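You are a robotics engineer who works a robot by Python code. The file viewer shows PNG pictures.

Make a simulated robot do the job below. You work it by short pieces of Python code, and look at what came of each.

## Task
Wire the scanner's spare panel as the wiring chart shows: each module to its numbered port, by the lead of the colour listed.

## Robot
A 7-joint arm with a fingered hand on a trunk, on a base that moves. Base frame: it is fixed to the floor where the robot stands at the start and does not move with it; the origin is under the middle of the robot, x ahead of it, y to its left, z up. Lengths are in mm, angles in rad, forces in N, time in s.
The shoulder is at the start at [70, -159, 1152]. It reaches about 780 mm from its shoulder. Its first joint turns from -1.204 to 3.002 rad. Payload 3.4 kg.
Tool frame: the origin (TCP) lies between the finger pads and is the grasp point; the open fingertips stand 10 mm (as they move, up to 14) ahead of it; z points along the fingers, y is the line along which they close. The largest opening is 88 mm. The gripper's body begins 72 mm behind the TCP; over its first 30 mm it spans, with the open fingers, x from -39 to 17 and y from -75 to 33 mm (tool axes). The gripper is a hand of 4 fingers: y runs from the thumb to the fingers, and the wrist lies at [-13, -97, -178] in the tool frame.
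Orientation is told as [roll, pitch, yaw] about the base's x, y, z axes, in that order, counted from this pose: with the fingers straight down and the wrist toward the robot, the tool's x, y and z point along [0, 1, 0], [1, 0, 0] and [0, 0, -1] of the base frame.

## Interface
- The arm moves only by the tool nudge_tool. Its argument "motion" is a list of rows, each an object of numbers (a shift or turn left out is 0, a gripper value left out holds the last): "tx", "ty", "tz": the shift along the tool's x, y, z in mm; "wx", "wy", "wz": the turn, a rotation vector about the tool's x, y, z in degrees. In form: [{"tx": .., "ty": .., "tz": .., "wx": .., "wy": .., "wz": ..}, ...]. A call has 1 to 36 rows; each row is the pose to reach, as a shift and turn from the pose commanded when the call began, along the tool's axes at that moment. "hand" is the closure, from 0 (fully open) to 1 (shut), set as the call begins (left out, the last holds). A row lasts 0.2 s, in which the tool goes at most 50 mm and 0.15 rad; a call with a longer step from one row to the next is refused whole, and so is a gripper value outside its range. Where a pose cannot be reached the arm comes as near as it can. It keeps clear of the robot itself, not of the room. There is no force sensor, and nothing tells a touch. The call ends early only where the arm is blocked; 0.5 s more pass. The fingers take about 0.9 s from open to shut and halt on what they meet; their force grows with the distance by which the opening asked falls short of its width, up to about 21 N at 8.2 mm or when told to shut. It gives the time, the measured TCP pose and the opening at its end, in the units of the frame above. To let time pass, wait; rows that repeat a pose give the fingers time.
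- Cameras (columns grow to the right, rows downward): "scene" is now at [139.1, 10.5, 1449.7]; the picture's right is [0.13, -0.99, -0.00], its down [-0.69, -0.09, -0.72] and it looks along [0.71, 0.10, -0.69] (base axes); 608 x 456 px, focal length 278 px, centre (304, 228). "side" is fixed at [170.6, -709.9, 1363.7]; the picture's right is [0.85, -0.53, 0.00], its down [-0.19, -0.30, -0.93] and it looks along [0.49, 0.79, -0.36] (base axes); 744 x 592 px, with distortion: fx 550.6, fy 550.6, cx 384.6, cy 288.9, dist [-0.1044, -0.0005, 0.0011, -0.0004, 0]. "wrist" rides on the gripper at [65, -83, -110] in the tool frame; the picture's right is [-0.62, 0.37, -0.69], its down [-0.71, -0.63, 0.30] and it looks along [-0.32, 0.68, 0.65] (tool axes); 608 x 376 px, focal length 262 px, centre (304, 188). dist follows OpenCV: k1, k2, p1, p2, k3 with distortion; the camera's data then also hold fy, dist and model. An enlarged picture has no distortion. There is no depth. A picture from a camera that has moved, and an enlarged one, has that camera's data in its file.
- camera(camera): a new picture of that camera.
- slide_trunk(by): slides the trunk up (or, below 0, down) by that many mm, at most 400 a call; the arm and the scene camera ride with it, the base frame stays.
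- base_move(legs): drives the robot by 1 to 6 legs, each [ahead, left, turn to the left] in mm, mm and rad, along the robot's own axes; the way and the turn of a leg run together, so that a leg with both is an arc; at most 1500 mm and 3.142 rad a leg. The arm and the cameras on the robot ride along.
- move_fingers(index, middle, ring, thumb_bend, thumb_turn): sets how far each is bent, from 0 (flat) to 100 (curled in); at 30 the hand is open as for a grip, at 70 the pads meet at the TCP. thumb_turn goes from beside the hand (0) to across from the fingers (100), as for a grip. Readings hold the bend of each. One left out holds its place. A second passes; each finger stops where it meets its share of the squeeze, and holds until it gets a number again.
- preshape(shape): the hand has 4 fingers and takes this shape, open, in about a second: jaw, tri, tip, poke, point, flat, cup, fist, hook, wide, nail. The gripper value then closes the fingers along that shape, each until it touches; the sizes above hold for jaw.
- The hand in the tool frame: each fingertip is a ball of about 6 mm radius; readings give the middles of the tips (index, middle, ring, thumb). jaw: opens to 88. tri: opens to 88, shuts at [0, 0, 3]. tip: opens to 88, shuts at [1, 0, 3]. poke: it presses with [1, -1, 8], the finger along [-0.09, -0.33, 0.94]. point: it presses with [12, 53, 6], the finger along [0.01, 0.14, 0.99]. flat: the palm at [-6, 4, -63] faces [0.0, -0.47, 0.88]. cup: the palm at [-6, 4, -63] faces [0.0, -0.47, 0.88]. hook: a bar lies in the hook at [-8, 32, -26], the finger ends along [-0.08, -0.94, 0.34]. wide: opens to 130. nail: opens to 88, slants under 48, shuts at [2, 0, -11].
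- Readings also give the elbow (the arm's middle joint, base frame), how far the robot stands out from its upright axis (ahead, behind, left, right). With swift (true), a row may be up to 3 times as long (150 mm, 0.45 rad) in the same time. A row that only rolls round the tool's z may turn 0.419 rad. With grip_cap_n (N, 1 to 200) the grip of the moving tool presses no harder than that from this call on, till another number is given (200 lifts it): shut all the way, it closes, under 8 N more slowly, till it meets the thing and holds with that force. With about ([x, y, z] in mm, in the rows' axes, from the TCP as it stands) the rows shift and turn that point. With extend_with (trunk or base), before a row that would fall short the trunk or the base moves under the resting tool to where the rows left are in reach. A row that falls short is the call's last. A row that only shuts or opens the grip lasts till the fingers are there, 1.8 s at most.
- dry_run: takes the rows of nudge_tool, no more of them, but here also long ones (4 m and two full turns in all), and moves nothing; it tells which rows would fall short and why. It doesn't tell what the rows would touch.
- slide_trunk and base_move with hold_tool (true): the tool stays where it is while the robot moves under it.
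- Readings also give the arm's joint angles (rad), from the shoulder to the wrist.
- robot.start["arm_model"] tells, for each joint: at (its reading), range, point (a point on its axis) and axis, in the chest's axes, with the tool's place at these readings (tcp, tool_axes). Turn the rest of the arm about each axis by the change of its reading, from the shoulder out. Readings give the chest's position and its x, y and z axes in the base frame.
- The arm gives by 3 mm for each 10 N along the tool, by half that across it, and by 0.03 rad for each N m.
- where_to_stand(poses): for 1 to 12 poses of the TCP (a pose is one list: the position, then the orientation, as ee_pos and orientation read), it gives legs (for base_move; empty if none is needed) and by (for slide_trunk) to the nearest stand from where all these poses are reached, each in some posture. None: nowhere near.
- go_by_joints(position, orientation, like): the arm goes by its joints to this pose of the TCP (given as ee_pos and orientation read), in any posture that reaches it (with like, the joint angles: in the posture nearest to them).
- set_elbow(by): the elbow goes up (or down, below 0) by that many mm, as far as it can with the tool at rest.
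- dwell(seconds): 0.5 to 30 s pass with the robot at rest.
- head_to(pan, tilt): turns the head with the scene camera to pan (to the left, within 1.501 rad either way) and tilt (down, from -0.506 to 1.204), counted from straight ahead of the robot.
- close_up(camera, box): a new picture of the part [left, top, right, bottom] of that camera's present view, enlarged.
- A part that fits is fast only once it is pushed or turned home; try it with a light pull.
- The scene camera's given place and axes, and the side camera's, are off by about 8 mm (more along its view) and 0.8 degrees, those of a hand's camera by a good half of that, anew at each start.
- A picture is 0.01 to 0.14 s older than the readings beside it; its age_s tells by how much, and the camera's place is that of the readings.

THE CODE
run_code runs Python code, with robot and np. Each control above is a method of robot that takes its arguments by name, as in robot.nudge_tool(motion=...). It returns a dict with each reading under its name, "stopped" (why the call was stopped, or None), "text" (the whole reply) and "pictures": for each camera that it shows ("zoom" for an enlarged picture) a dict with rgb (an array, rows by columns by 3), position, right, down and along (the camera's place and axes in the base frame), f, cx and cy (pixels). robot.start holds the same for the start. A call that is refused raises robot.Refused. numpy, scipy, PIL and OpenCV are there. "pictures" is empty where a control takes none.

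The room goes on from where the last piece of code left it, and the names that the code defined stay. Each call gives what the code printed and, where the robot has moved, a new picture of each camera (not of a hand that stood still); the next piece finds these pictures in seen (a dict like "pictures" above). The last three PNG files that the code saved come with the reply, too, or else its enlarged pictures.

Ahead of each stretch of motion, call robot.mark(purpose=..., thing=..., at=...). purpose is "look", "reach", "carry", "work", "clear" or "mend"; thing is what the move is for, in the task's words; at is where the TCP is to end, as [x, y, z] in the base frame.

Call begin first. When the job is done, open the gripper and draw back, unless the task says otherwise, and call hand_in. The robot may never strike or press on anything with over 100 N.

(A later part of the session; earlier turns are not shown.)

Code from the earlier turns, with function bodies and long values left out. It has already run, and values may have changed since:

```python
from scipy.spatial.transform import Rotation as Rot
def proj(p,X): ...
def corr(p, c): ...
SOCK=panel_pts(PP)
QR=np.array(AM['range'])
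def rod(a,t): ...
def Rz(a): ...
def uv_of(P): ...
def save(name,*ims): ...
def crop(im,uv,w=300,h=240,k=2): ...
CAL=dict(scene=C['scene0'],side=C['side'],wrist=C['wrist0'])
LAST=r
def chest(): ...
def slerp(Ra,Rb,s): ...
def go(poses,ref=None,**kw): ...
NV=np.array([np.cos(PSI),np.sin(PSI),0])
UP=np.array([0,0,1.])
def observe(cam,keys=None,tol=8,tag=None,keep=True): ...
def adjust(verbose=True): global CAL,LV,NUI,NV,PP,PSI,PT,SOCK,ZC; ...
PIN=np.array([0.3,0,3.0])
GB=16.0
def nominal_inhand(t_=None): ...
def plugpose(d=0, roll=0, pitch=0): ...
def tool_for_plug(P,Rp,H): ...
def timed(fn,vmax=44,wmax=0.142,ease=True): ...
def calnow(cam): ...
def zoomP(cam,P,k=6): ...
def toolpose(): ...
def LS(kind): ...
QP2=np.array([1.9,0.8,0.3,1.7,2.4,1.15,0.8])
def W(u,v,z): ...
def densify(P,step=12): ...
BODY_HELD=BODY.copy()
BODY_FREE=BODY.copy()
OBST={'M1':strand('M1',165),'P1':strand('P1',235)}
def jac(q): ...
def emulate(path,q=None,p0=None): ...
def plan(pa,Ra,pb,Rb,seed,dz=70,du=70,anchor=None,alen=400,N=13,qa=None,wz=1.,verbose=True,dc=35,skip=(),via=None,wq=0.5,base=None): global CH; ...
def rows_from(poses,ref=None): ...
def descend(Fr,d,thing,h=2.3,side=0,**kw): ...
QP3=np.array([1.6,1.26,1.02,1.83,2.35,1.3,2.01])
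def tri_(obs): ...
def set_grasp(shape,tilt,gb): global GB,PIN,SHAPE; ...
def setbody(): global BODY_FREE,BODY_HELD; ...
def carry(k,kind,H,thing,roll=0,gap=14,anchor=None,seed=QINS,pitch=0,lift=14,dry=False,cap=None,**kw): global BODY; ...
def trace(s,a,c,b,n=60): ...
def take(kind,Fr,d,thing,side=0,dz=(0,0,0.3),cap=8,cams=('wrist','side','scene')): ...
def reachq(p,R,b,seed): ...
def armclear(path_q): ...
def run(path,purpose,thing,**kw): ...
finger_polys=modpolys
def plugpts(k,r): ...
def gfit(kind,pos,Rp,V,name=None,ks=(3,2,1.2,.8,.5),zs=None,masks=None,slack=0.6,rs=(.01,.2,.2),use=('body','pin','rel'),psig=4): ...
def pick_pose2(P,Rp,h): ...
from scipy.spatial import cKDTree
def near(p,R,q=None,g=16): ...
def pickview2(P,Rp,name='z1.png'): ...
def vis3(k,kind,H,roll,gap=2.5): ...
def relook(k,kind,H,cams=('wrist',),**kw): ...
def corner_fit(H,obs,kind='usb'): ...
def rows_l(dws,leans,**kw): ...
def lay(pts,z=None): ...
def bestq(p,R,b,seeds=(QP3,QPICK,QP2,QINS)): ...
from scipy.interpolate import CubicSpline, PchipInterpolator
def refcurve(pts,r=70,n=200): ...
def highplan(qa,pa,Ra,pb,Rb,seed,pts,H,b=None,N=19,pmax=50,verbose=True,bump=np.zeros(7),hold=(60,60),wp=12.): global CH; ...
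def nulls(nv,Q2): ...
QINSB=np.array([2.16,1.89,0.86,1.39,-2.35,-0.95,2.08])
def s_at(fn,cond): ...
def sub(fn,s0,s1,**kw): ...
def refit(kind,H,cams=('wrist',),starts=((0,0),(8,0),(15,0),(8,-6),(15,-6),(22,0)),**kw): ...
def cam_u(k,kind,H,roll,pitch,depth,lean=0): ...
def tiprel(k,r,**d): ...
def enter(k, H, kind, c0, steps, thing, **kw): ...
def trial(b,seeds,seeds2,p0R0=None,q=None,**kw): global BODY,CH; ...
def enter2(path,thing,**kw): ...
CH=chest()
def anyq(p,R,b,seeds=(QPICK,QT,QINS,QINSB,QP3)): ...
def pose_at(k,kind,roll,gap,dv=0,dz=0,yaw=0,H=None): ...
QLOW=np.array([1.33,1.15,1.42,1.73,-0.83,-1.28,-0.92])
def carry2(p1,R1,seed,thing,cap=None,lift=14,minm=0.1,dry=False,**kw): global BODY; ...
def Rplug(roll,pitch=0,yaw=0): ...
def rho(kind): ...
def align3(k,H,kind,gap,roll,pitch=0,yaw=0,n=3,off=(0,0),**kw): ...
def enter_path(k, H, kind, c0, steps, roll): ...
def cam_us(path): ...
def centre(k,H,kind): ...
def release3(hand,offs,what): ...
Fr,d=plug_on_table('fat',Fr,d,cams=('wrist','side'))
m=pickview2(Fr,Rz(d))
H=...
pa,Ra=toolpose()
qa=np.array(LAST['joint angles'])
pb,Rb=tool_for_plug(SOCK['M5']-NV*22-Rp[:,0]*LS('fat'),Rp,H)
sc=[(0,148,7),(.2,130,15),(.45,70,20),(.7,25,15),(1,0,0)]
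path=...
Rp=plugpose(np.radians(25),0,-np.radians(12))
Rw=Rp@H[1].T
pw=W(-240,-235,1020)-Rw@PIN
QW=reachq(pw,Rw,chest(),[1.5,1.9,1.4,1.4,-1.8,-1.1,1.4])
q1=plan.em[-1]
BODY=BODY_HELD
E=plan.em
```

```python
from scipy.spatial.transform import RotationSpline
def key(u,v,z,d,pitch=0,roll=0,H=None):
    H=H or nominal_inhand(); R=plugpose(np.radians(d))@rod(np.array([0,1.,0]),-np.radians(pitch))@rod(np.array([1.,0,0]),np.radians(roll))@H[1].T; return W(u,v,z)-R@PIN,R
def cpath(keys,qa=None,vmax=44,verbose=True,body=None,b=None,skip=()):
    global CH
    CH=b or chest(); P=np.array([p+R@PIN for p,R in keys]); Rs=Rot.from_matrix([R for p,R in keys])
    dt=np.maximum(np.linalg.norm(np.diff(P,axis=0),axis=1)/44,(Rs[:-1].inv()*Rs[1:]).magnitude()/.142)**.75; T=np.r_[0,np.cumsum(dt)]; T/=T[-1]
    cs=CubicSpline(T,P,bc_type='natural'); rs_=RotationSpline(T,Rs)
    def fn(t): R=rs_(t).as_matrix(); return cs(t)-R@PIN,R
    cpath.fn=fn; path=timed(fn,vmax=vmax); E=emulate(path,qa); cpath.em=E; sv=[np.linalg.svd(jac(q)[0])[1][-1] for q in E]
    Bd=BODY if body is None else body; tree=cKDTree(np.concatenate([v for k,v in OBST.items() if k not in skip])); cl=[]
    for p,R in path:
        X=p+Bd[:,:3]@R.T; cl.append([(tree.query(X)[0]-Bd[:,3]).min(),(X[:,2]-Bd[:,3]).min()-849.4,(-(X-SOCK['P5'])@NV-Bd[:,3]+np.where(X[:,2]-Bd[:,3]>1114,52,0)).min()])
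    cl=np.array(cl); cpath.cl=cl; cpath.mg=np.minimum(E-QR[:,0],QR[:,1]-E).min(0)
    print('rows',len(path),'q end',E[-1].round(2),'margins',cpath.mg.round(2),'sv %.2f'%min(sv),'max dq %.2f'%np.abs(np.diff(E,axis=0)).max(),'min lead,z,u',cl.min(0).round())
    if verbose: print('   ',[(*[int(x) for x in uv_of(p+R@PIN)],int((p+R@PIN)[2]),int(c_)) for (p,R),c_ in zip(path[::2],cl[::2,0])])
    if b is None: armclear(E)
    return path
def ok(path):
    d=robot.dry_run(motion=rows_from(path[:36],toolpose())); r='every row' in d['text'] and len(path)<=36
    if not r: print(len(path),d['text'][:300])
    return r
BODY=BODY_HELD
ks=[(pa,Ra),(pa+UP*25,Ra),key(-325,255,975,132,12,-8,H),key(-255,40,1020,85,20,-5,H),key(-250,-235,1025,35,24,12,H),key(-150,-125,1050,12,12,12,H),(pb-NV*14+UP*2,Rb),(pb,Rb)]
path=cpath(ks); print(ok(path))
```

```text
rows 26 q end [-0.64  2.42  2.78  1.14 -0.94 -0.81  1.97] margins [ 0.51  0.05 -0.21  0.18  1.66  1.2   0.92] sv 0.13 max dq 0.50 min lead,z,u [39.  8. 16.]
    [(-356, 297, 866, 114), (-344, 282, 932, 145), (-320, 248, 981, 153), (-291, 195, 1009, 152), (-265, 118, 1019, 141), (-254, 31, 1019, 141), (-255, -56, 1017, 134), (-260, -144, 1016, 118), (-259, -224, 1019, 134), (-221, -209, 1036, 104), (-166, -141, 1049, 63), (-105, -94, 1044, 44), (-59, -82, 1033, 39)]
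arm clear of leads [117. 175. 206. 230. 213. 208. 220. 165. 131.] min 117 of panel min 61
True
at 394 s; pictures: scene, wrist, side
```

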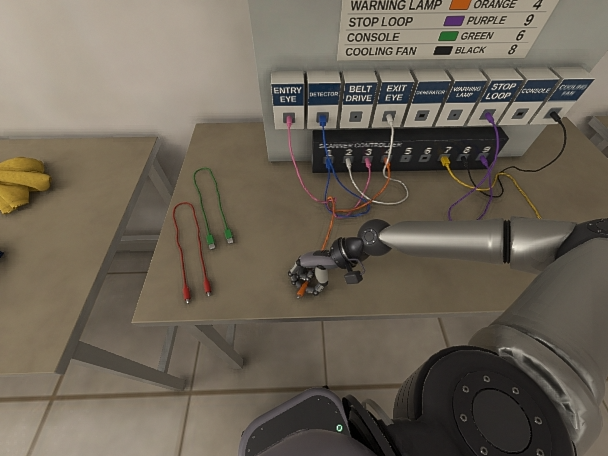

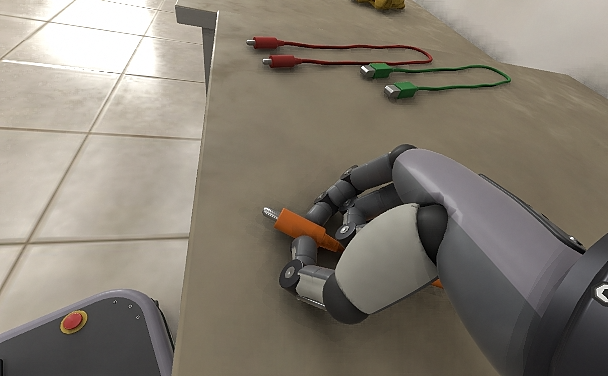

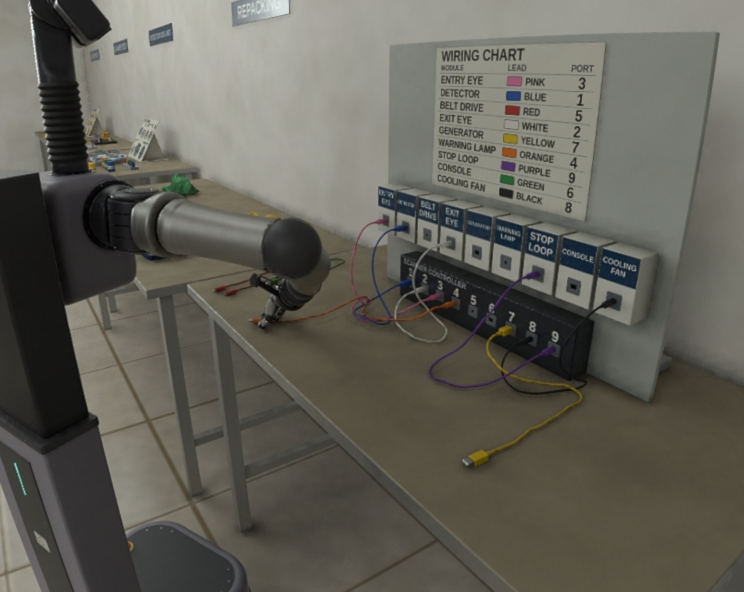

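```python
import io,contextlib
def quiet(f,*a,**k):
    f_=io.StringIO()
    with contextlib.redirect_stdout(f_): r=f(*a,**k)
    return r,f_.getvalue()
for pit,ro,dd in ((0,10,35),(0,25,35),(0,25,15),(8,30,20),(-5,15,25),(0,40,20)):
    ks=[(pa,Ra),(pa+UP*25,Ra),key(-325,255,975,130,6,0,H),key(-255,40,1020,75,pit,ro*.6,H),key(-250,-235,1025,dd,pit,ro,H),key(-150,-125,1050,dd*.3,pit*.5-2,ro*.5+5,H),(pb-NV*14+UP*2,Rb),(pb,Rb)]
    pth,t_=quiet(cpath,ks,verbose=False); print(pit,ro,dd,t_.split('\n')[0])
```

```text
0 10 35 rows 27 q end [ 1.43  1.35  1.91  1.14 -2.25 -1.53  1.95] margins [1.3  0.26 0.65 0.13 0.62 0.45 1.  ] sv 0.19 max dq 0.30 min lead,z,u [39.  8. 16.]
0 25 35 rows 27 q end [ 1.41  1.35  1.94  1.14 -2.26 -1.54  1.95] margins [1.3  0.37 0.62 0.14 0.61 0.45 1.01] sv 0.19 max dq 0.29 min lead,z,u [39.  8. 16.]
0 25 15 rows 27 q end [ 1.39  1.35  1.96  1.14 -2.26 -1.54  1.95] margins [1.29 0.34 0.6  0.15 0.6  0.44 1.  ] sv 0.19 max dq 0.24 min lead,z,u [39.  8. 16.]
8 30 20 rows 27 q end [ 1.32  1.34  2.07  1.14 -2.29 -1.55  1.94] margins [1.29 0.34 0.5  0.15 0.57 0.44 0.99] sv 0.19 max dq 0.28 min lead,z,u [39.  8. 16.]
-5 15 25 rows 27 q end [ 1.45  1.35  1.88  1.14 -2.24 -1.53  1.96] margins [1.3  0.31 0.68 0.13 0.62 0.45 1.  ] sv 0.19 max dq 0.24 min lead,z,u [39.  8. 16.]
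0 40 20 rows 27 q end [ 1.4   1.35  1.95  1.14 -2.26 -1.54  1.95] margins [1.29 0.47 0.61 0.15 0.61 0.45 1.01] sv 0.19 max dq 0.25 min lead,z,u [39.  8. 16.]
at 394 s; pictures: none, as the robot has not moved
```

```python
pit,ro,dd=0,25,25
ks=[(pa,Ra),(pa+UP*25,Ra),key(-325,255,975,130,6,0,H),key(-255,40,1020,75,pit,ro*.6,H),key(-250,-235,1025,dd,pit,ro,H),key(-150,-125,1050,dd*.3,pit*.5-2,ro*.5+5,H),(pb-NV*14+UP*2,Rb),(pb,Rb)]
pth=cpath(ks); FN=cpath.fn; S_=np.linspace(0,1,201); sh=S_[np.argmin([uv_of(FN(s_)[0])[1] for s_ in S_])]; part=sub(FN,0,sh); print(sh,len(part))
if ok(part): run(part,'carry','orange lead plug to WARNING LAMP',grip_cap_n=14)
```

```text
rows 27 q end [ 1.4   1.35  1.95  1.14 -2.26 -1.54  1.95] margins [1.3  0.36 0.61 0.14 0.6  0.45 1.01] sv 0.19 max dq 0.26 min lead,z,u [39.  8. 16.]
    [(-356, 297, 865, 114), (-344, 281, 931, 146), (-320, 249, 982, 155), (-294, 208, 1011, 156), (-271, 153, 1021, 151), (-257, 77, 1021, 130), (-255, -8, 1018, 156), (-259, -94, 1015, 119), (-263, -180, 1015, 120), (-251, -234, 1024, 128), (-200, -183, 1043, 78), (-143, -119, 1049, 55), (-77, -85, 1037, 40), (-50, -83, 1032, 39)]
arm clear of leads [117. 185. 214. 214. 224. 215. 222. 176. 143.] min 117 of panel min 61
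0.6950000000000001 21
t 398.6 pos [674.3, -148.3, 1014.5] ori [0.458, 0.443, -1.126] gap 0.1 q [1.47, 2.086, 1.735, 1.279, -1.47, -1.223, 1.038] elbow [316.5, -46.2, 1173.3] chest [158.3, 339.7, 1153.0] tips [4.2, 3.0, -9.6] [2.2, -6.6, -11.7]  ["joints allow a turn about the tool's z of: [1.047, -1.571]"]
   err [ 0.78 -1.33 -0.4 ] [ 0.33 -0.05  0.26]
at 399 s; pictures: scene, wrist, side
```

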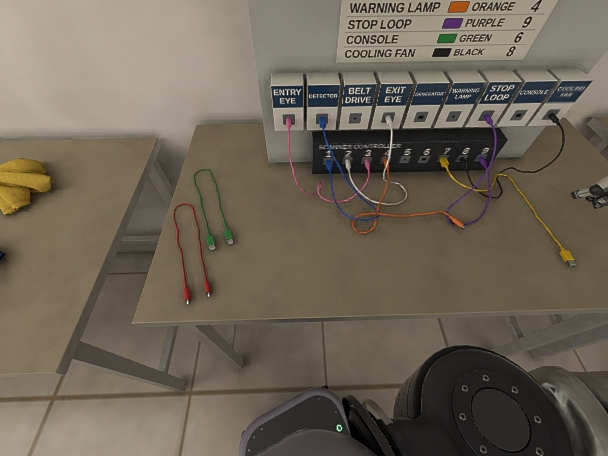

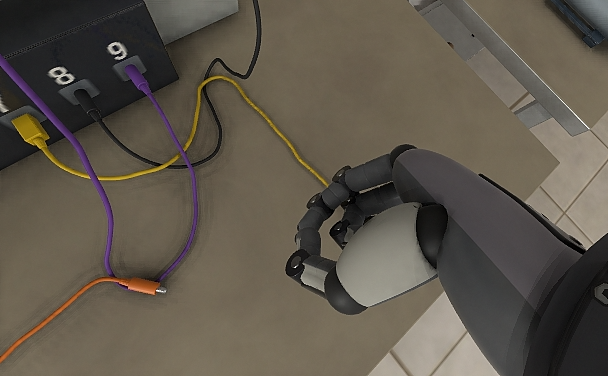

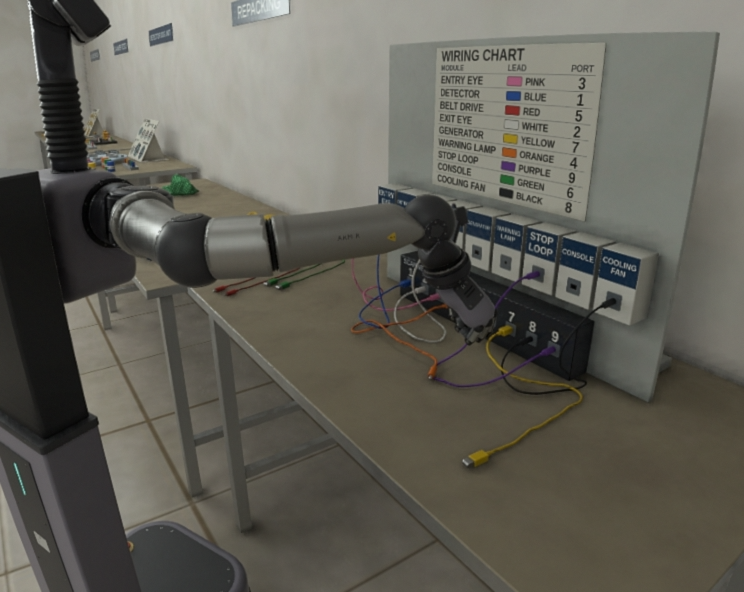

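```python
observe('scene',tol=5); observe('wrist',tol=5); adjust(False)
s=corr(robot.close_up(camera='side',box=[325,260,485,387])['pictures']['zoom'],CAL['side'])
c=corr(robot.close_up(camera='scene',box=[275,105,475,255])['pictures']['zoom'],calnow('scene'))
c2=corr(robot.close_up(camera='scene',box=[310,165,412,241])['pictures']['zoom'],calnow('scene'))
save('z1.png',np.clip(s['rgb']*1.5,0,255).astype(np.uint8)); save('z2.png',np.clip(c['rgb']*1.5,0,255).astype(np.uint8)); save('z3.png',np.clip(c2['rgb']*1.5,0,255).astype(np.uint8))
```

```text
scene398.6 saw ['M2', 'M4', 'P5', 'M5', 'P6', 'M7']
wrist398.6 saw []
at 399 s; pictures: z1.png, z2.png, z3.png
```

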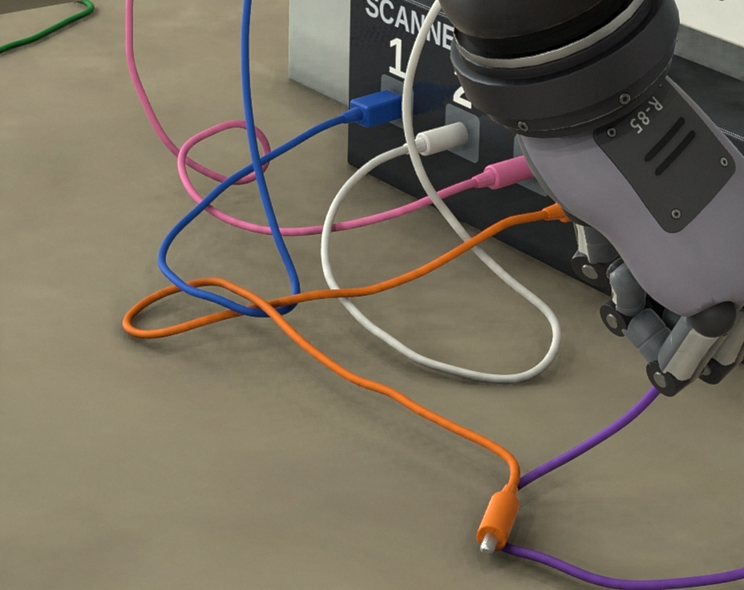

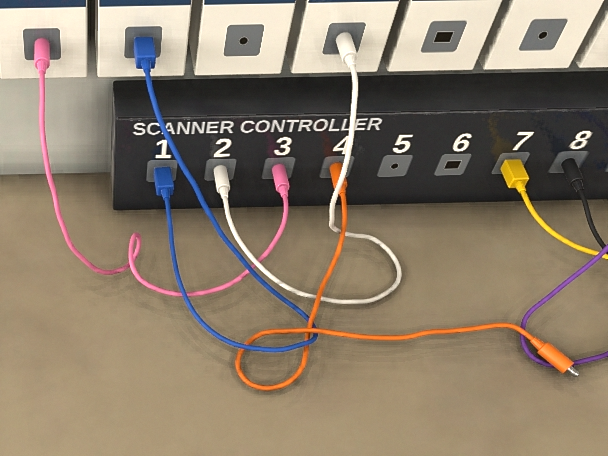

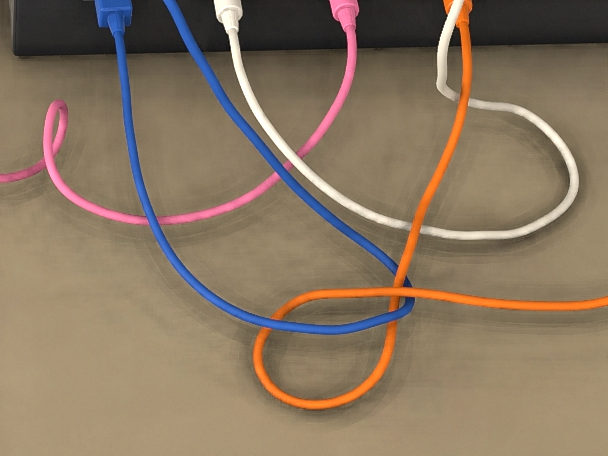

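```python
A_,e1=tri_([(s,(487,545)),(c,(576,375))]); B_,e2=tri_([(s,(507,495)),(c,(540,346))]); print(uv_of(A_),A_[2],e1,uv_of(B_),B_[2],e2)
M_=(A_+B_)/2; ims=[]
for c_,k_,w_,z_ in (('side',6,200,3),('scene',6,200,3),('wrist',5,400,1.5)):
    v=zoomP(c_,M_,k_); ims.append(np.clip(crop(v['rgb'],proj(v,M_),w_,int(w_*.85),z_)*1.5,0,255).astype(np.uint8))
save('z1.png',*ims)
```

```text
[-210.719 -110.896] 858.8844867522416 [np.float64(0.9), np.float64(0.9)] [-182.413  -89.401] 862.0523975415161 [np.float64(1.0), np.float64(1.0)]
(kind, pos, Rp, V, name=None, ks=(3, 2, 1.2, 0.8, 0.5), zs=None, masks=None, slack=0.6, rs=(0.01, 0.2, 0.2), use=('body', 'pin', 'rel'), psig=4)
at 399 s; pictures: z1.png
```

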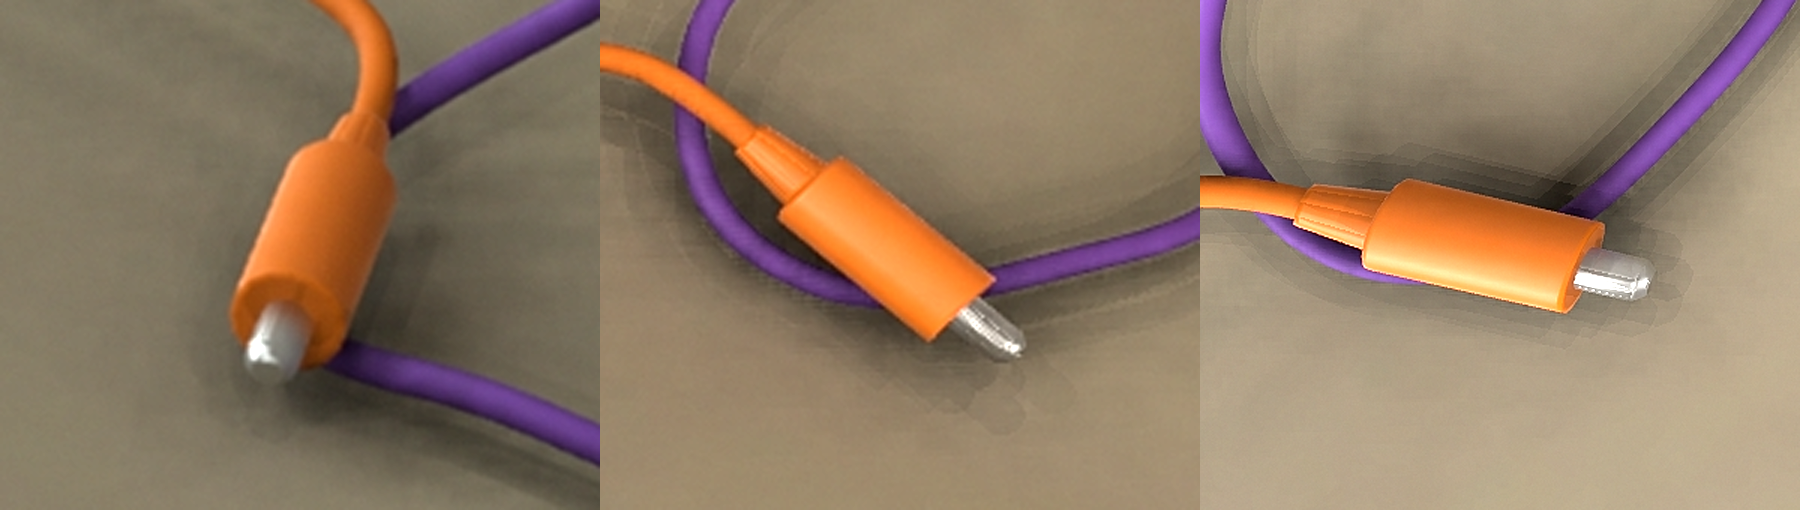

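```python
D_=(A_-B_)/np.linalg.norm(A_-B_); Rp0=Rz(np.arctan2(D_[1],D_[0]))@rod(np.array([0,1.,0]),-np.arcsin(D_[2]))
V=[zoomP('scene',M_,6),zoomP('side',M_,6),zoomP('wrist',M_,5)]
P,Rp=gfit('fat',A_-D_*8.5,Rp0,V,name='z1.png')
s2=corr(robot.close_up(camera='side',box=[400,300,560,427])['pictures']['zoom'],CAL['side'])
c3=corr(robot.close_up(camera='scene',box=[410,105,570,225])['pictures']['zoom'],calnow('scene'))
w3=corr(robot.camera(camera='wrist')['pictures']['wrist'],calnow('wrist'))
save('z2.png',np.clip(s2['rgb']*1.5,0,255).astype(np.uint8)); save('z3.png',np.clip(c3['rgb']*1.5,0,255).astype(np.uint8))
for tilt in (20,28,35):
    set_grasp('nail',tilt,19); pk=pick_pose2(P,Rp,0.5)
    print(tilt,near(*pk),[(round(m,2),q.round(2).tolist()) for m,q in [reachq(*pk,chest(),s_) for s_ in (QP2,QP3,QLOW)]])
```

```text
front [-205.1 -106.3] 859.4 yaw -142.8 pitch up -4.9 roll 0.3 slack [ 0.86  0.97  0.46 -1.  ] rms 0.72 254
20 {'plugs': (15, (-13, -97, -178, 48)), 'purple': (-28, (-13, -97, -178, 48)), 'arm': 41} [(-1, [1.59, 1.09, 0.48, 0.57, 2.7, 1.73, 0.54]), (-1, [1.49, 1.07, 0.58, 0.48, 2.71, 1.78, 0.52]), (-1, [1.64, 1.03, 0.21, 0.56, -0.21, -1.72, -2.67])]
28 {'plugs': (9, (-13, -97, -178, 48)), 'purple': (-15, (-13, -97, -178, 48)), 'arm': 47} [(-1, [1.23, 0.89, 0.54, 0.11, 2.81, 1.96, 0.48]), (-1, [1.55, 1.02, 0.44, 0.54, 2.71, 1.78, 0.59]), (-1, [1.63, 0.99, 0.18, 0.57, -0.25, -1.75, -2.59])]
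35 {'plugs': (11, (-13, -97, -178, 48)), 'yellow': (25, (-13, -62, -130, 45)), 'purple': (-6, (2, -33, -48, 13)), 'arm': 52} [(-1, [1.22, 0.86, 0.5, 0.1, 2.81, 1.96, 0.53]), (-1, [1.56, 1.0, 0.41, 0.56, 2.69, 1.78, 0.66]), (-1, [1.28, 0.87, 0.25, 0.15, -0.13, -1.96, -2.62])]
at 399 s; pictures: z1.png, z2.png, z3.png
```

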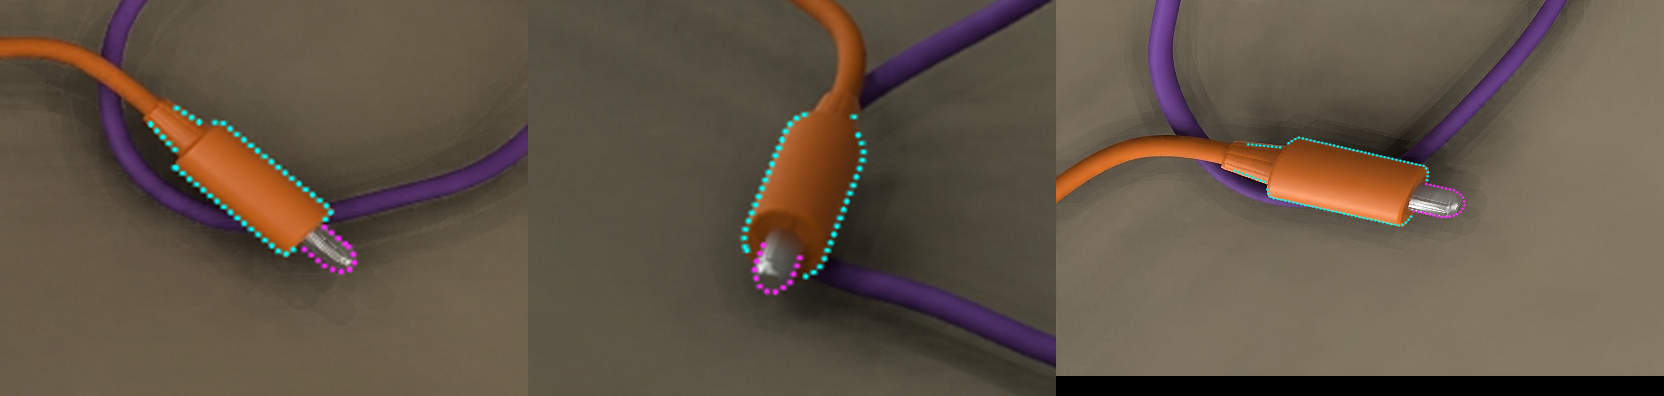

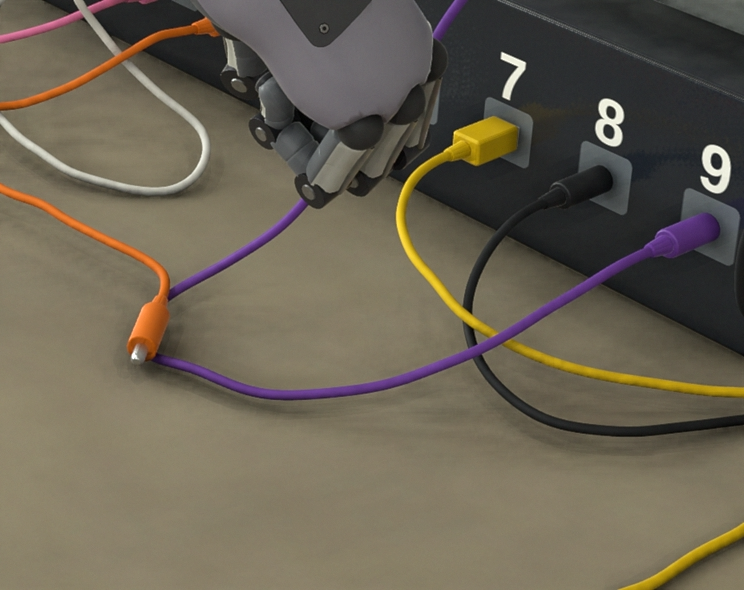

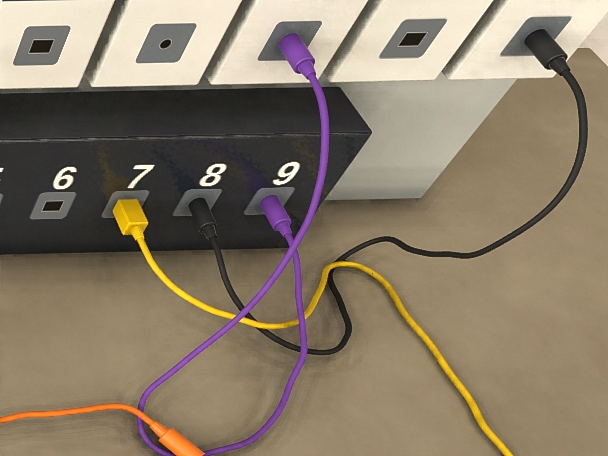

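```python
OBST['blue']=densify([SOCK['M1']-NV*38,W(-75,240,1012)]+list(trace(s,[(246,0),(246,90),(256,170),(280,240),(297,285),(295,305),(265,313),(220,300),(175,282),(162,255),(190,215),(250,168),(305,135),(348,117)],c,[(172,145),(196,185),(225,235),(262,280),(300,310),(316,328),(300,346),(255,350),(215,338),(190,305),(178,275),(171,235),(168,210),(166,198)])),8)
OBST['pink']=densify([SOCK['M0']-NV*38,W(-75,318,1012)]+list(trace(s,[(128,0),(132,80),(160,135),(200,168),(240,181),(266,160),(255,130),(225,126),(190,145),(182,175),(210,210),(270,230),(340,226),(420,203),(478,182)],c,[(55,205),(68,240),(88,263),(110,272),(130,265),(139,245),(135,235),(131,245),(134,270),(152,287),(185,294),(225,284),(262,260),(283,225),(284,200)])),8)
OT=trace(s,[(545,214),(500,230),(440,262),(380,289),(300,297),(230,314),(160,333),(128,328),(140,303),(190,284),(230,285),(280,320),(330,368),(390,392),(450,428),(505,450),(514,480)],c,[(342,195),(343,230),(332,272),(318,298),(310,330),(305,360),(290,382),(265,388),(243,378),(238,355),(255,336),(290,330),(340,335),(400,336),(460,329),(505,326),(530,338)])
set_grasp('nail',25,19); setbody(); BODY=BODY_FREE
Rr=Rp@Rz(np.pi); G=P-13.5*Rp[:,0]; Pr=G+GB*Rr[:,0]
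pk=pick_pose2(Pr,Rr,-0.5); print(near(*pk,g=19),reachq(*pk,chest(),LAST['joint angles']))
p0,R0=toolpose(); pu=(pk[0]+UP*30,pk[1]); mid=((p0+pu[0])/2+UP*25-NV*15,slerp(R0,pk[1],.65))
path=cpath([(p0,R0),mid,pu]); print(ok(path))
```

```text
[(-83, 222, 980), (-103, 205, 978), (-117, 187, 954), (-126, 170, 931), (-134, 150, 908), (-136, 132, 886), (-143, 107, 868), (-171, 103, 868), (-185, 130, 871), (-175, 162, 862), (-157, 190, 869), (-123, 205, 877), (-87, 212, 888), (-54, 214, 895)]
[(-101, 313, 951), (-110, 304, 931), (-114, 288, 903), (-106, 267, 881), (-85, 249, 865), (-68, 241, 880), (-95, 248, 891), (-120, 237, 882), (-127, 211, 876), (-116, 181, 869), (-106, 154, 874), (-93, 131, 882), (-70, 117, 889), (-39, 109, 897)]
[(-36, 56, 899), (-75, 62, 890), (-106, 74, 877), (-135, 90, 872), (-170, 104, 867), (-202, 118, 860), (-206, 151, 849), (-174, 156, 860), (-165, 120, 868), (-177, 83, 876), (-167, 52, 860), (-172, 14, 867), (-164, -21, 863), (-166, -60, 868)]
{'purple': (4, (-8, 25, -26, 7)), 'arm': 91} (np.float64(0.3817588285225235), array([ 1.945,  2.129,  0.9  ,  1.778, -2.481, -0.641,  1.669]))
rows 8 q end [ 1.62  2.07  1.14  1.83 -2.42 -0.6   1.79] margins [1.35 0.34 0.85 0.67 0.44 0.82 1.21] sv 0.23 max dq 0.22 min lead,z,u [ 28.  33. 172.]
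    [(-249, -230, 1020, 136), (-242, -183, 995, 115), (-216, -128, 936, 59), (-197, -102, 896, 31)]
arm clear of leads [221. 179. 123.] min 116 of panel min 244
True
at 399 s; pictures: scene, wrist, side
```

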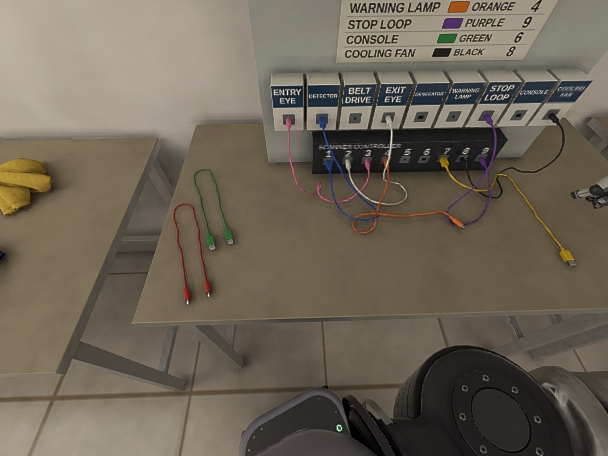

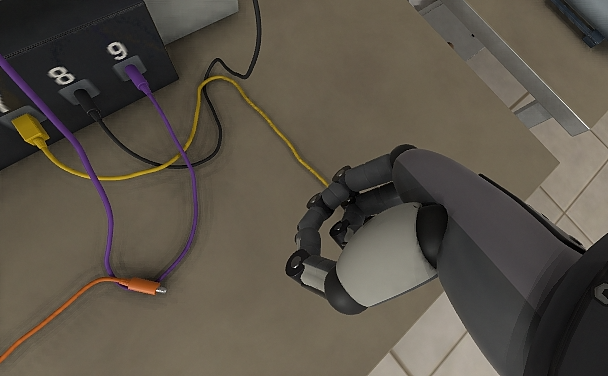

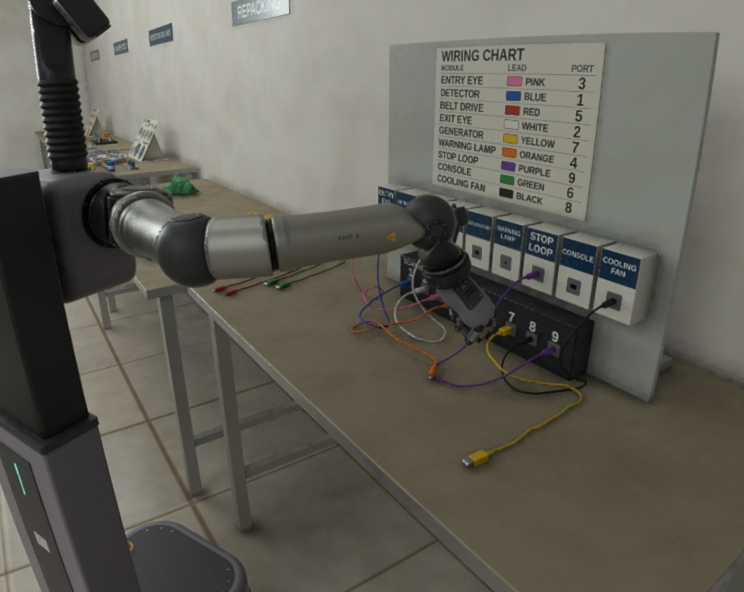

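```python
run(path,'mend','fallen orange plug',hand=0.79)
M_=P-13*Rp[:,0]; V=[zoomP('wrist',M_,4),zoomP('scene',M_,6),zoomP('side',M_,6)]
P2,Rp2=gfit('fat',P,Rp,V,name='z1.png',masks=[list(finger_polys(v,M_)) for v in V],ks=(2,1.2,.8,.5),zs=0.4)
```

```text
t 400.7 pos [723.9, -7.6, 880.3] ori [0.519, 0.004, -0.867] gap 18.7 q [1.597, 2.066, 1.154, 1.847, -2.442, -0.616, 1.826] elbow [315.0, -47.5, 1139.3] chest [158.4, 340.1, 1153.0] tips [2.3, 15.0, -10.0] [1.7, -16.8, -11.1]  ["joints allow a turn about the tool's z of: [2.793, -2.094]"]
   err [0.52 2.12 0.67] [ 0.05  0.29 -0.45]
front [-204.7 -106.8] 859.1 yaw -142.6 pitch up -4.5 roll 0.2 slack [-0.39 -0.12  0.12  0.9 ] rms 0.70 136
at 401 s; pictures: scene, wrist, side, z1.png
```

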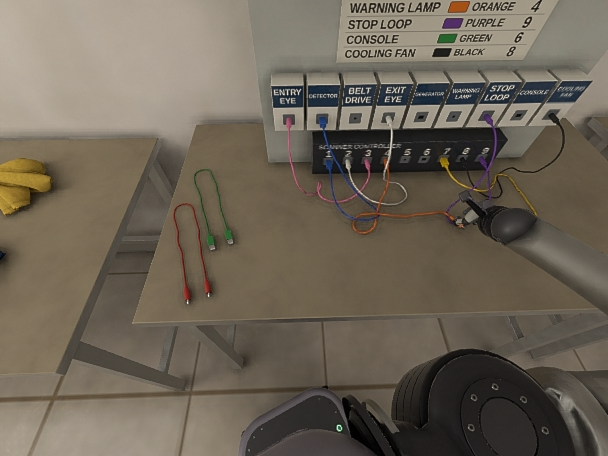

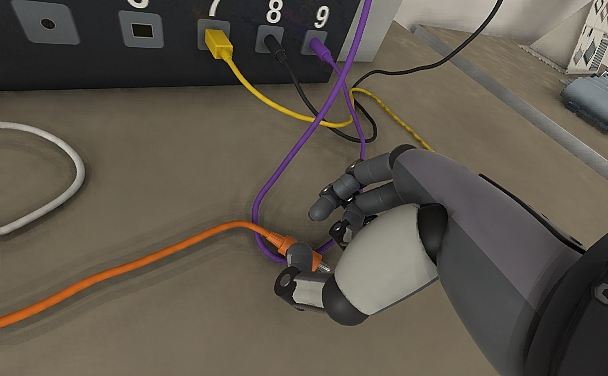

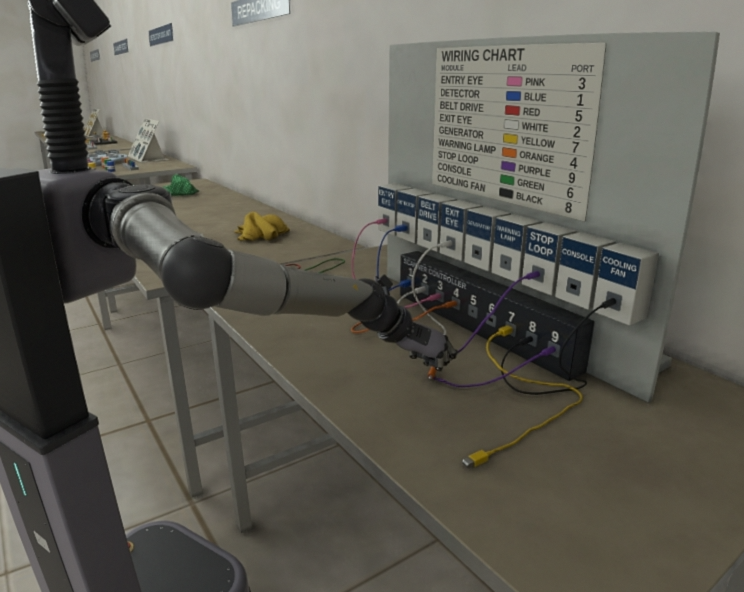

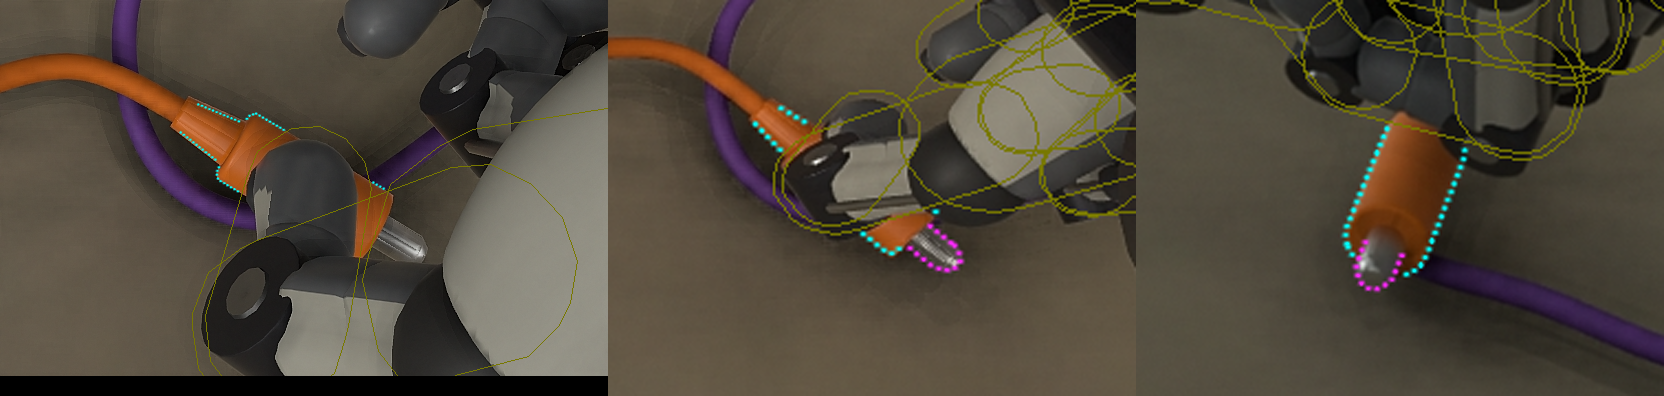

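```python
P,Rp=P2,Rp2; Rr=Rp@Rz(np.pi); G=P-11.5*Rp[:,0]; Pr=G+GB*Rr[:,0]
p1,Rg=pick_pose2(Pr,Rr,-0.2); p0,R0=toolpose()
pth=[(p0+(p1-p0)*np.array([min(1,s_*1.5),min(1,s_*1.5),s_]),slerp(R0,Rg,min(1,s_*1.5))) for s_ in (.4,.75,.94,1)]
run(pth,'mend','fallen orange plug'); m=pickview2(Pr,Rr); print(m)
```

```text
t 402.0 pos [722.2, -10.5, 848.6] ori [0.514, -0.005, -0.853] gap 18.7 q [1.653, 2.04, 1.023, 1.791, -2.546, -0.548, 1.899] elbow [325.3, -45.4, 1129.6] chest [158.4, 340.0, 1153.0] tips [2.3, 15.0, -10.0] [1.7, -16.8, -11.1]  ["joints allow a turn about the tool's z of: [2.793, -2.443]"]
   err [ 0.01  1.   -0.84] [-0.28 -0.11  0.15]
index,thumb in plug [-19.5 -15.7  -2.3] [-20.7  16.1  -1.6]
[-20.101   0.2    -1.989]
at 402 s; pictures: scene, wrist, side, z1.png
```

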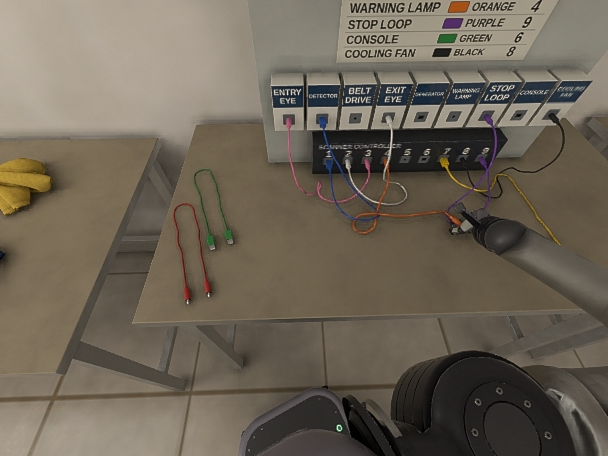

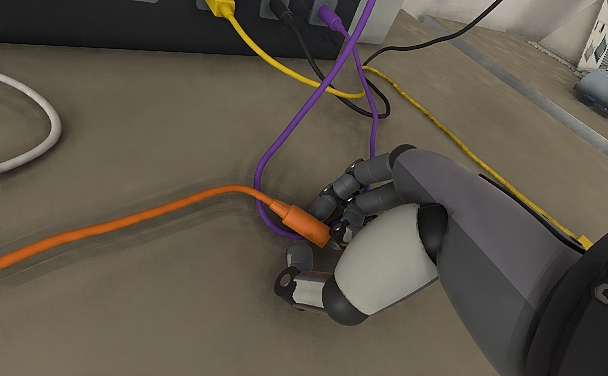

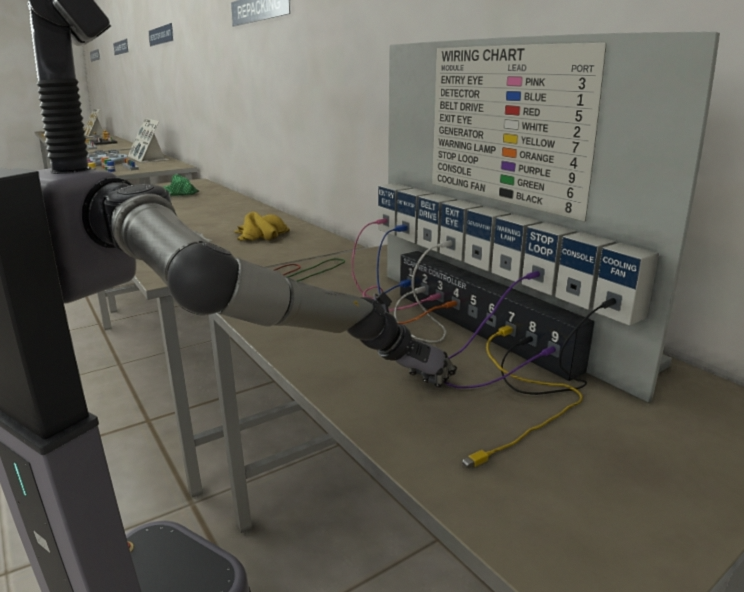

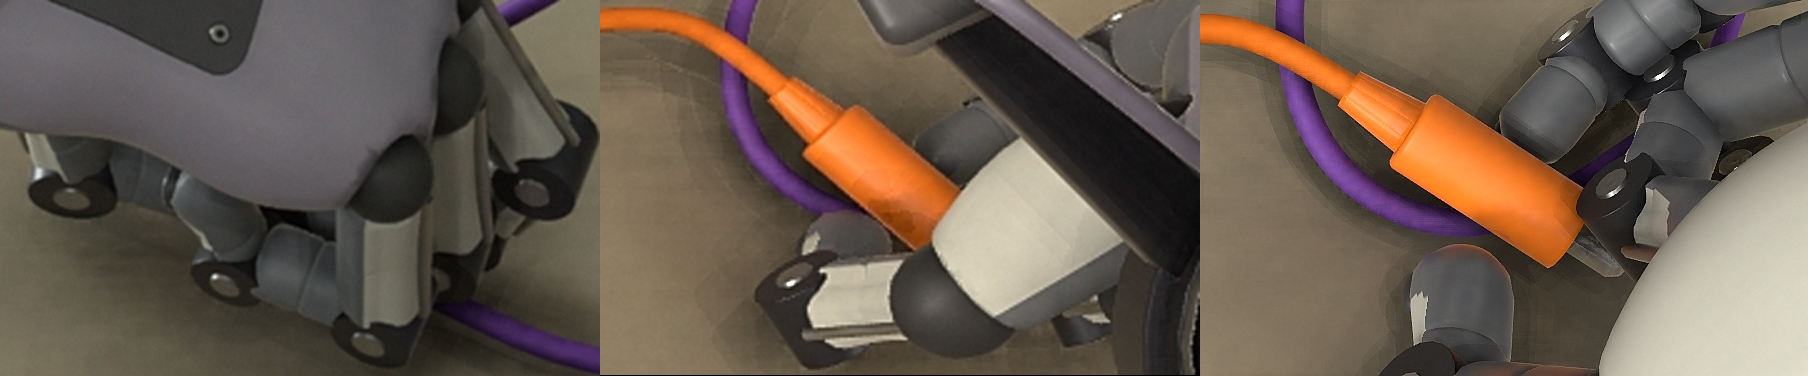

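```python
robot.mark(purpose='mend',thing='fallen orange plug',at=(toolpose()[0]+UP*2).tolist())
p0,R0=toolpose(); go([(p0+UP*1.6,R0),(p0+UP*2.2,R0),(p0+UP*2.4,R0)],ref=(p0,R0),hand=1.0,grip_cap_n=7)
m=pickview2(Pr,Rr)
M_=P-13*Rp[:,0]; V=[zoomP('wrist',M_,4),zoomP('scene',M_,6)]
P3,Rp3=gfit('fat',P+UP*1,Rp@rod(np.array([0,1.,0]),0.08),V,name='z2.png',masks=[list(finger_polys(v,M_)) for v in V],ks=(4,3,2,1.2,.8,.5))
p,R=toolpose(); tp=np.array(LAST['fingertips']); print('index,thumb in plug',((p+R@tp[0]-P3)@Rp3).round(1),((p+R@tp[3]-P3)@Rp3).round(1))
```

```text
t 403.4 pos [722.3, -10.2, 851.3] ori [0.515, -0.003, -0.851] gap 8.8 q [1.649, 2.042, 1.031, 1.794, -2.536, -0.552, 1.89] elbow [325.3, -45.4, 1129.6] chest [158.4, 340.0, 1153.0] tips [2.7, 8.9, -10.8] [2.1, -12.4, -11.4]  ["joints allow a turn about the tool's z of: [2.793, -2.443]"]
   err [0.72 2.81 1.09] [ 0.11 -0.    0.09]
index,thumb in plug [-18.   -8.3   1.8] [-18.8  13.    2. ]
front [-205.9 -103.4] 860.8 yaw -140.2 pitch up -1.4 roll 0.5 slack [1.17 0.15] rms 0.56 103
index,thumb in plug [-10.8  12.2   0.8] [-10.8  -9.1   1.1]
at 403 s; pictures: scene, wrist, side, z1.png, z2.png
```

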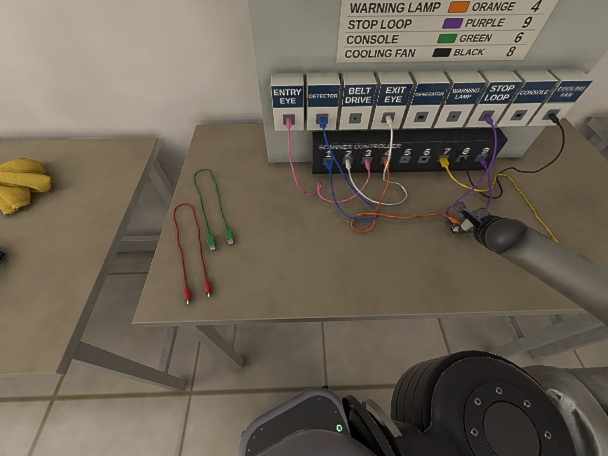

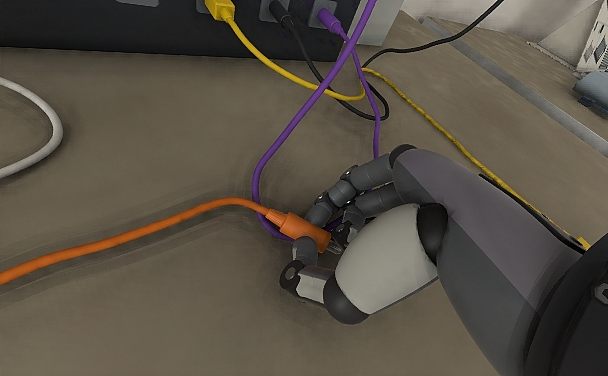

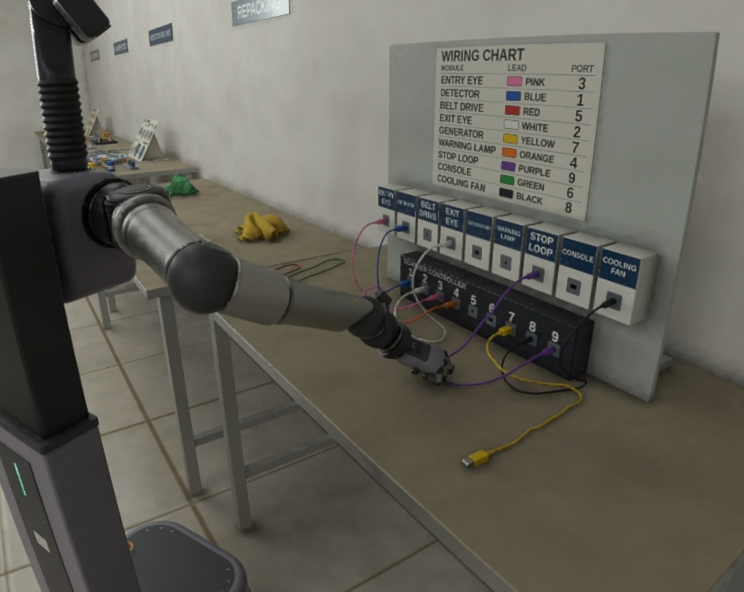

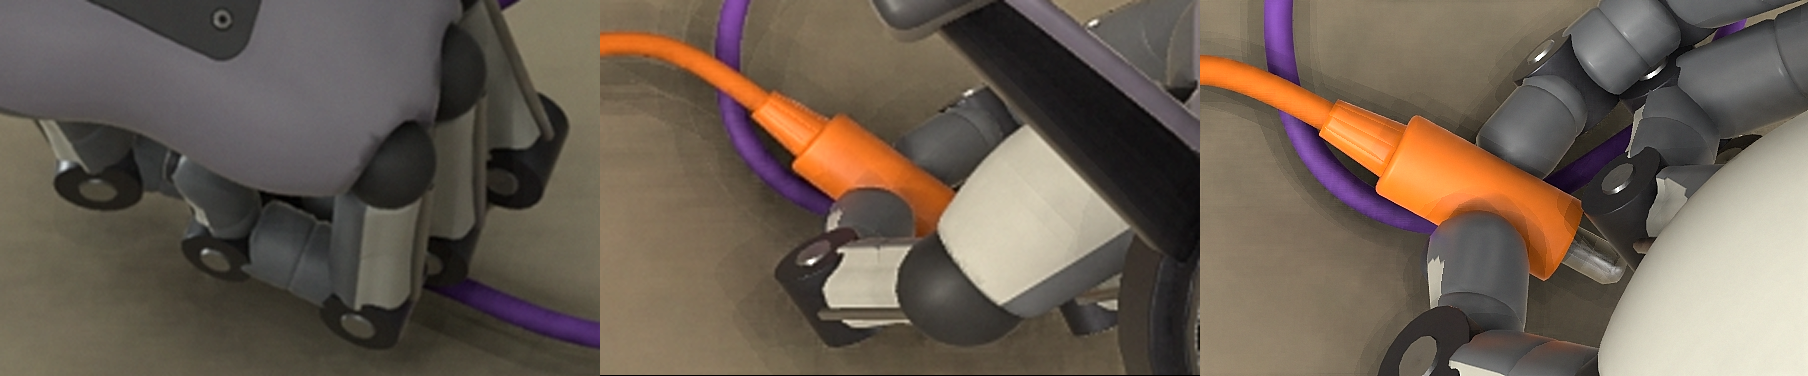

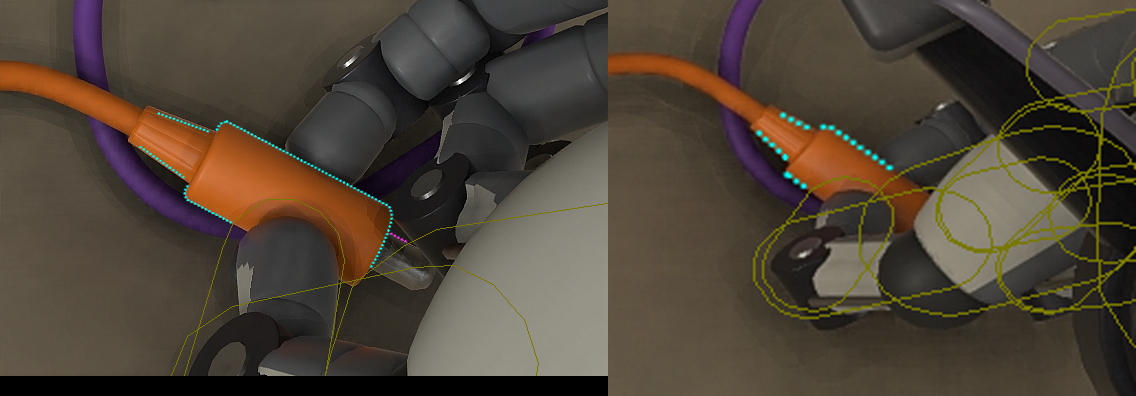

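```python
p0,R0=toolpose(); run([(p0+UP*z_-NV*x_,R0) for z_,x_ in ((4,0),(14,0),(32,2),(48,3),(55,3))],'mend','orange lead, caught in the blue loop',grip_cap_n=200)
BODY=BODY_HELD; p0,R0=toolpose()
for pit,ro,dd in ((35,0,105),(35,-15,105),(45,0,90),(25,10,90)):
    ks=[(p0,R0),key(-200,-20,1015,52,3,0),key(-180,115,1075,dd*.75,pit*.2,ro*.3),key(-165,195,1170,dd*.95,pit*.55,ro*.7),key(-160,205,1320,dd,pit,ro)]
    pth,t_=quiet(cpath,ks,verbose=False,vmax=36); print(pit,ro,dd,t_)
```

```text
t 405.1 pos [718.7, -12.3, 907.1] ori [0.514, -0.003, -0.851] gap 5.5 q [1.567, 2.117, 1.255, 1.888, -2.339, -0.653, 1.707] elbow [303.4, -50.8, 1146.5] chest [158.4, 340.0, 1153.0] tips [3.3, 6.7, -11.1] [1.9, -10.8, -12.2]  ["joints allow a turn about the tool's z of: [2.618, -2.094]"]
   err [-0.05 -0.96  0.96] [0.02 0.14 0.13]
35 0 105 rows 19 q end [ 1.89  1.33  2.01  1.38 -1.03 -1.31  0.75] margins [1.08 0.41 0.55 0.41 0.56 0.69 1.33] sv 0.24 max dq 0.13 min lead,z,u [ 34.  64. 135.]
arm clear of leads [141. 192. 203. 192. 220. 283. 316.] min 141 of panel min 196

35 -15 105 rows 19 q end [ 1.86  1.49  1.98  1.63 -1.12 -0.99  0.79] margins [1.11 0.42 0.59 0.39 0.56 1.02 1.33] sv 0.24 max dq 0.13 min lead,z,u [ 34.  64. 135.]
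arm clear of leads [141. 192. 204. 195. 220. 281. 313.] min 141 of panel min 223

45 0 90 rows 19 q end [ 1.83  1.51  2.    1.67 -1.16 -1.    1.1 ] margins [1.13 0.41 0.57 0.36 0.56 1.01 1.33] sv 0.24 max dq 0.13 min lead,z,u [ 34.  64. 136.]
arm clear of leads [141. 191. 204. 200. 227. 282. 311.] min 141 of panel min 228

25 10 90 rows 19 q end [ 1.92  1.23  2.11  1.37 -1.33 -1.55  1.01] margins [1.05 0.41 0.46 0.38 0.56 0.46 1.33] sv 0.24 max dq 0.11 min lead,z,u [ 34.  64. 136.]
arm clear of leads [140. 191. 203. 201. 240. 310. 336.] min 140 of panel min 209
at 405 s; pictures: scene, wrist, side
```

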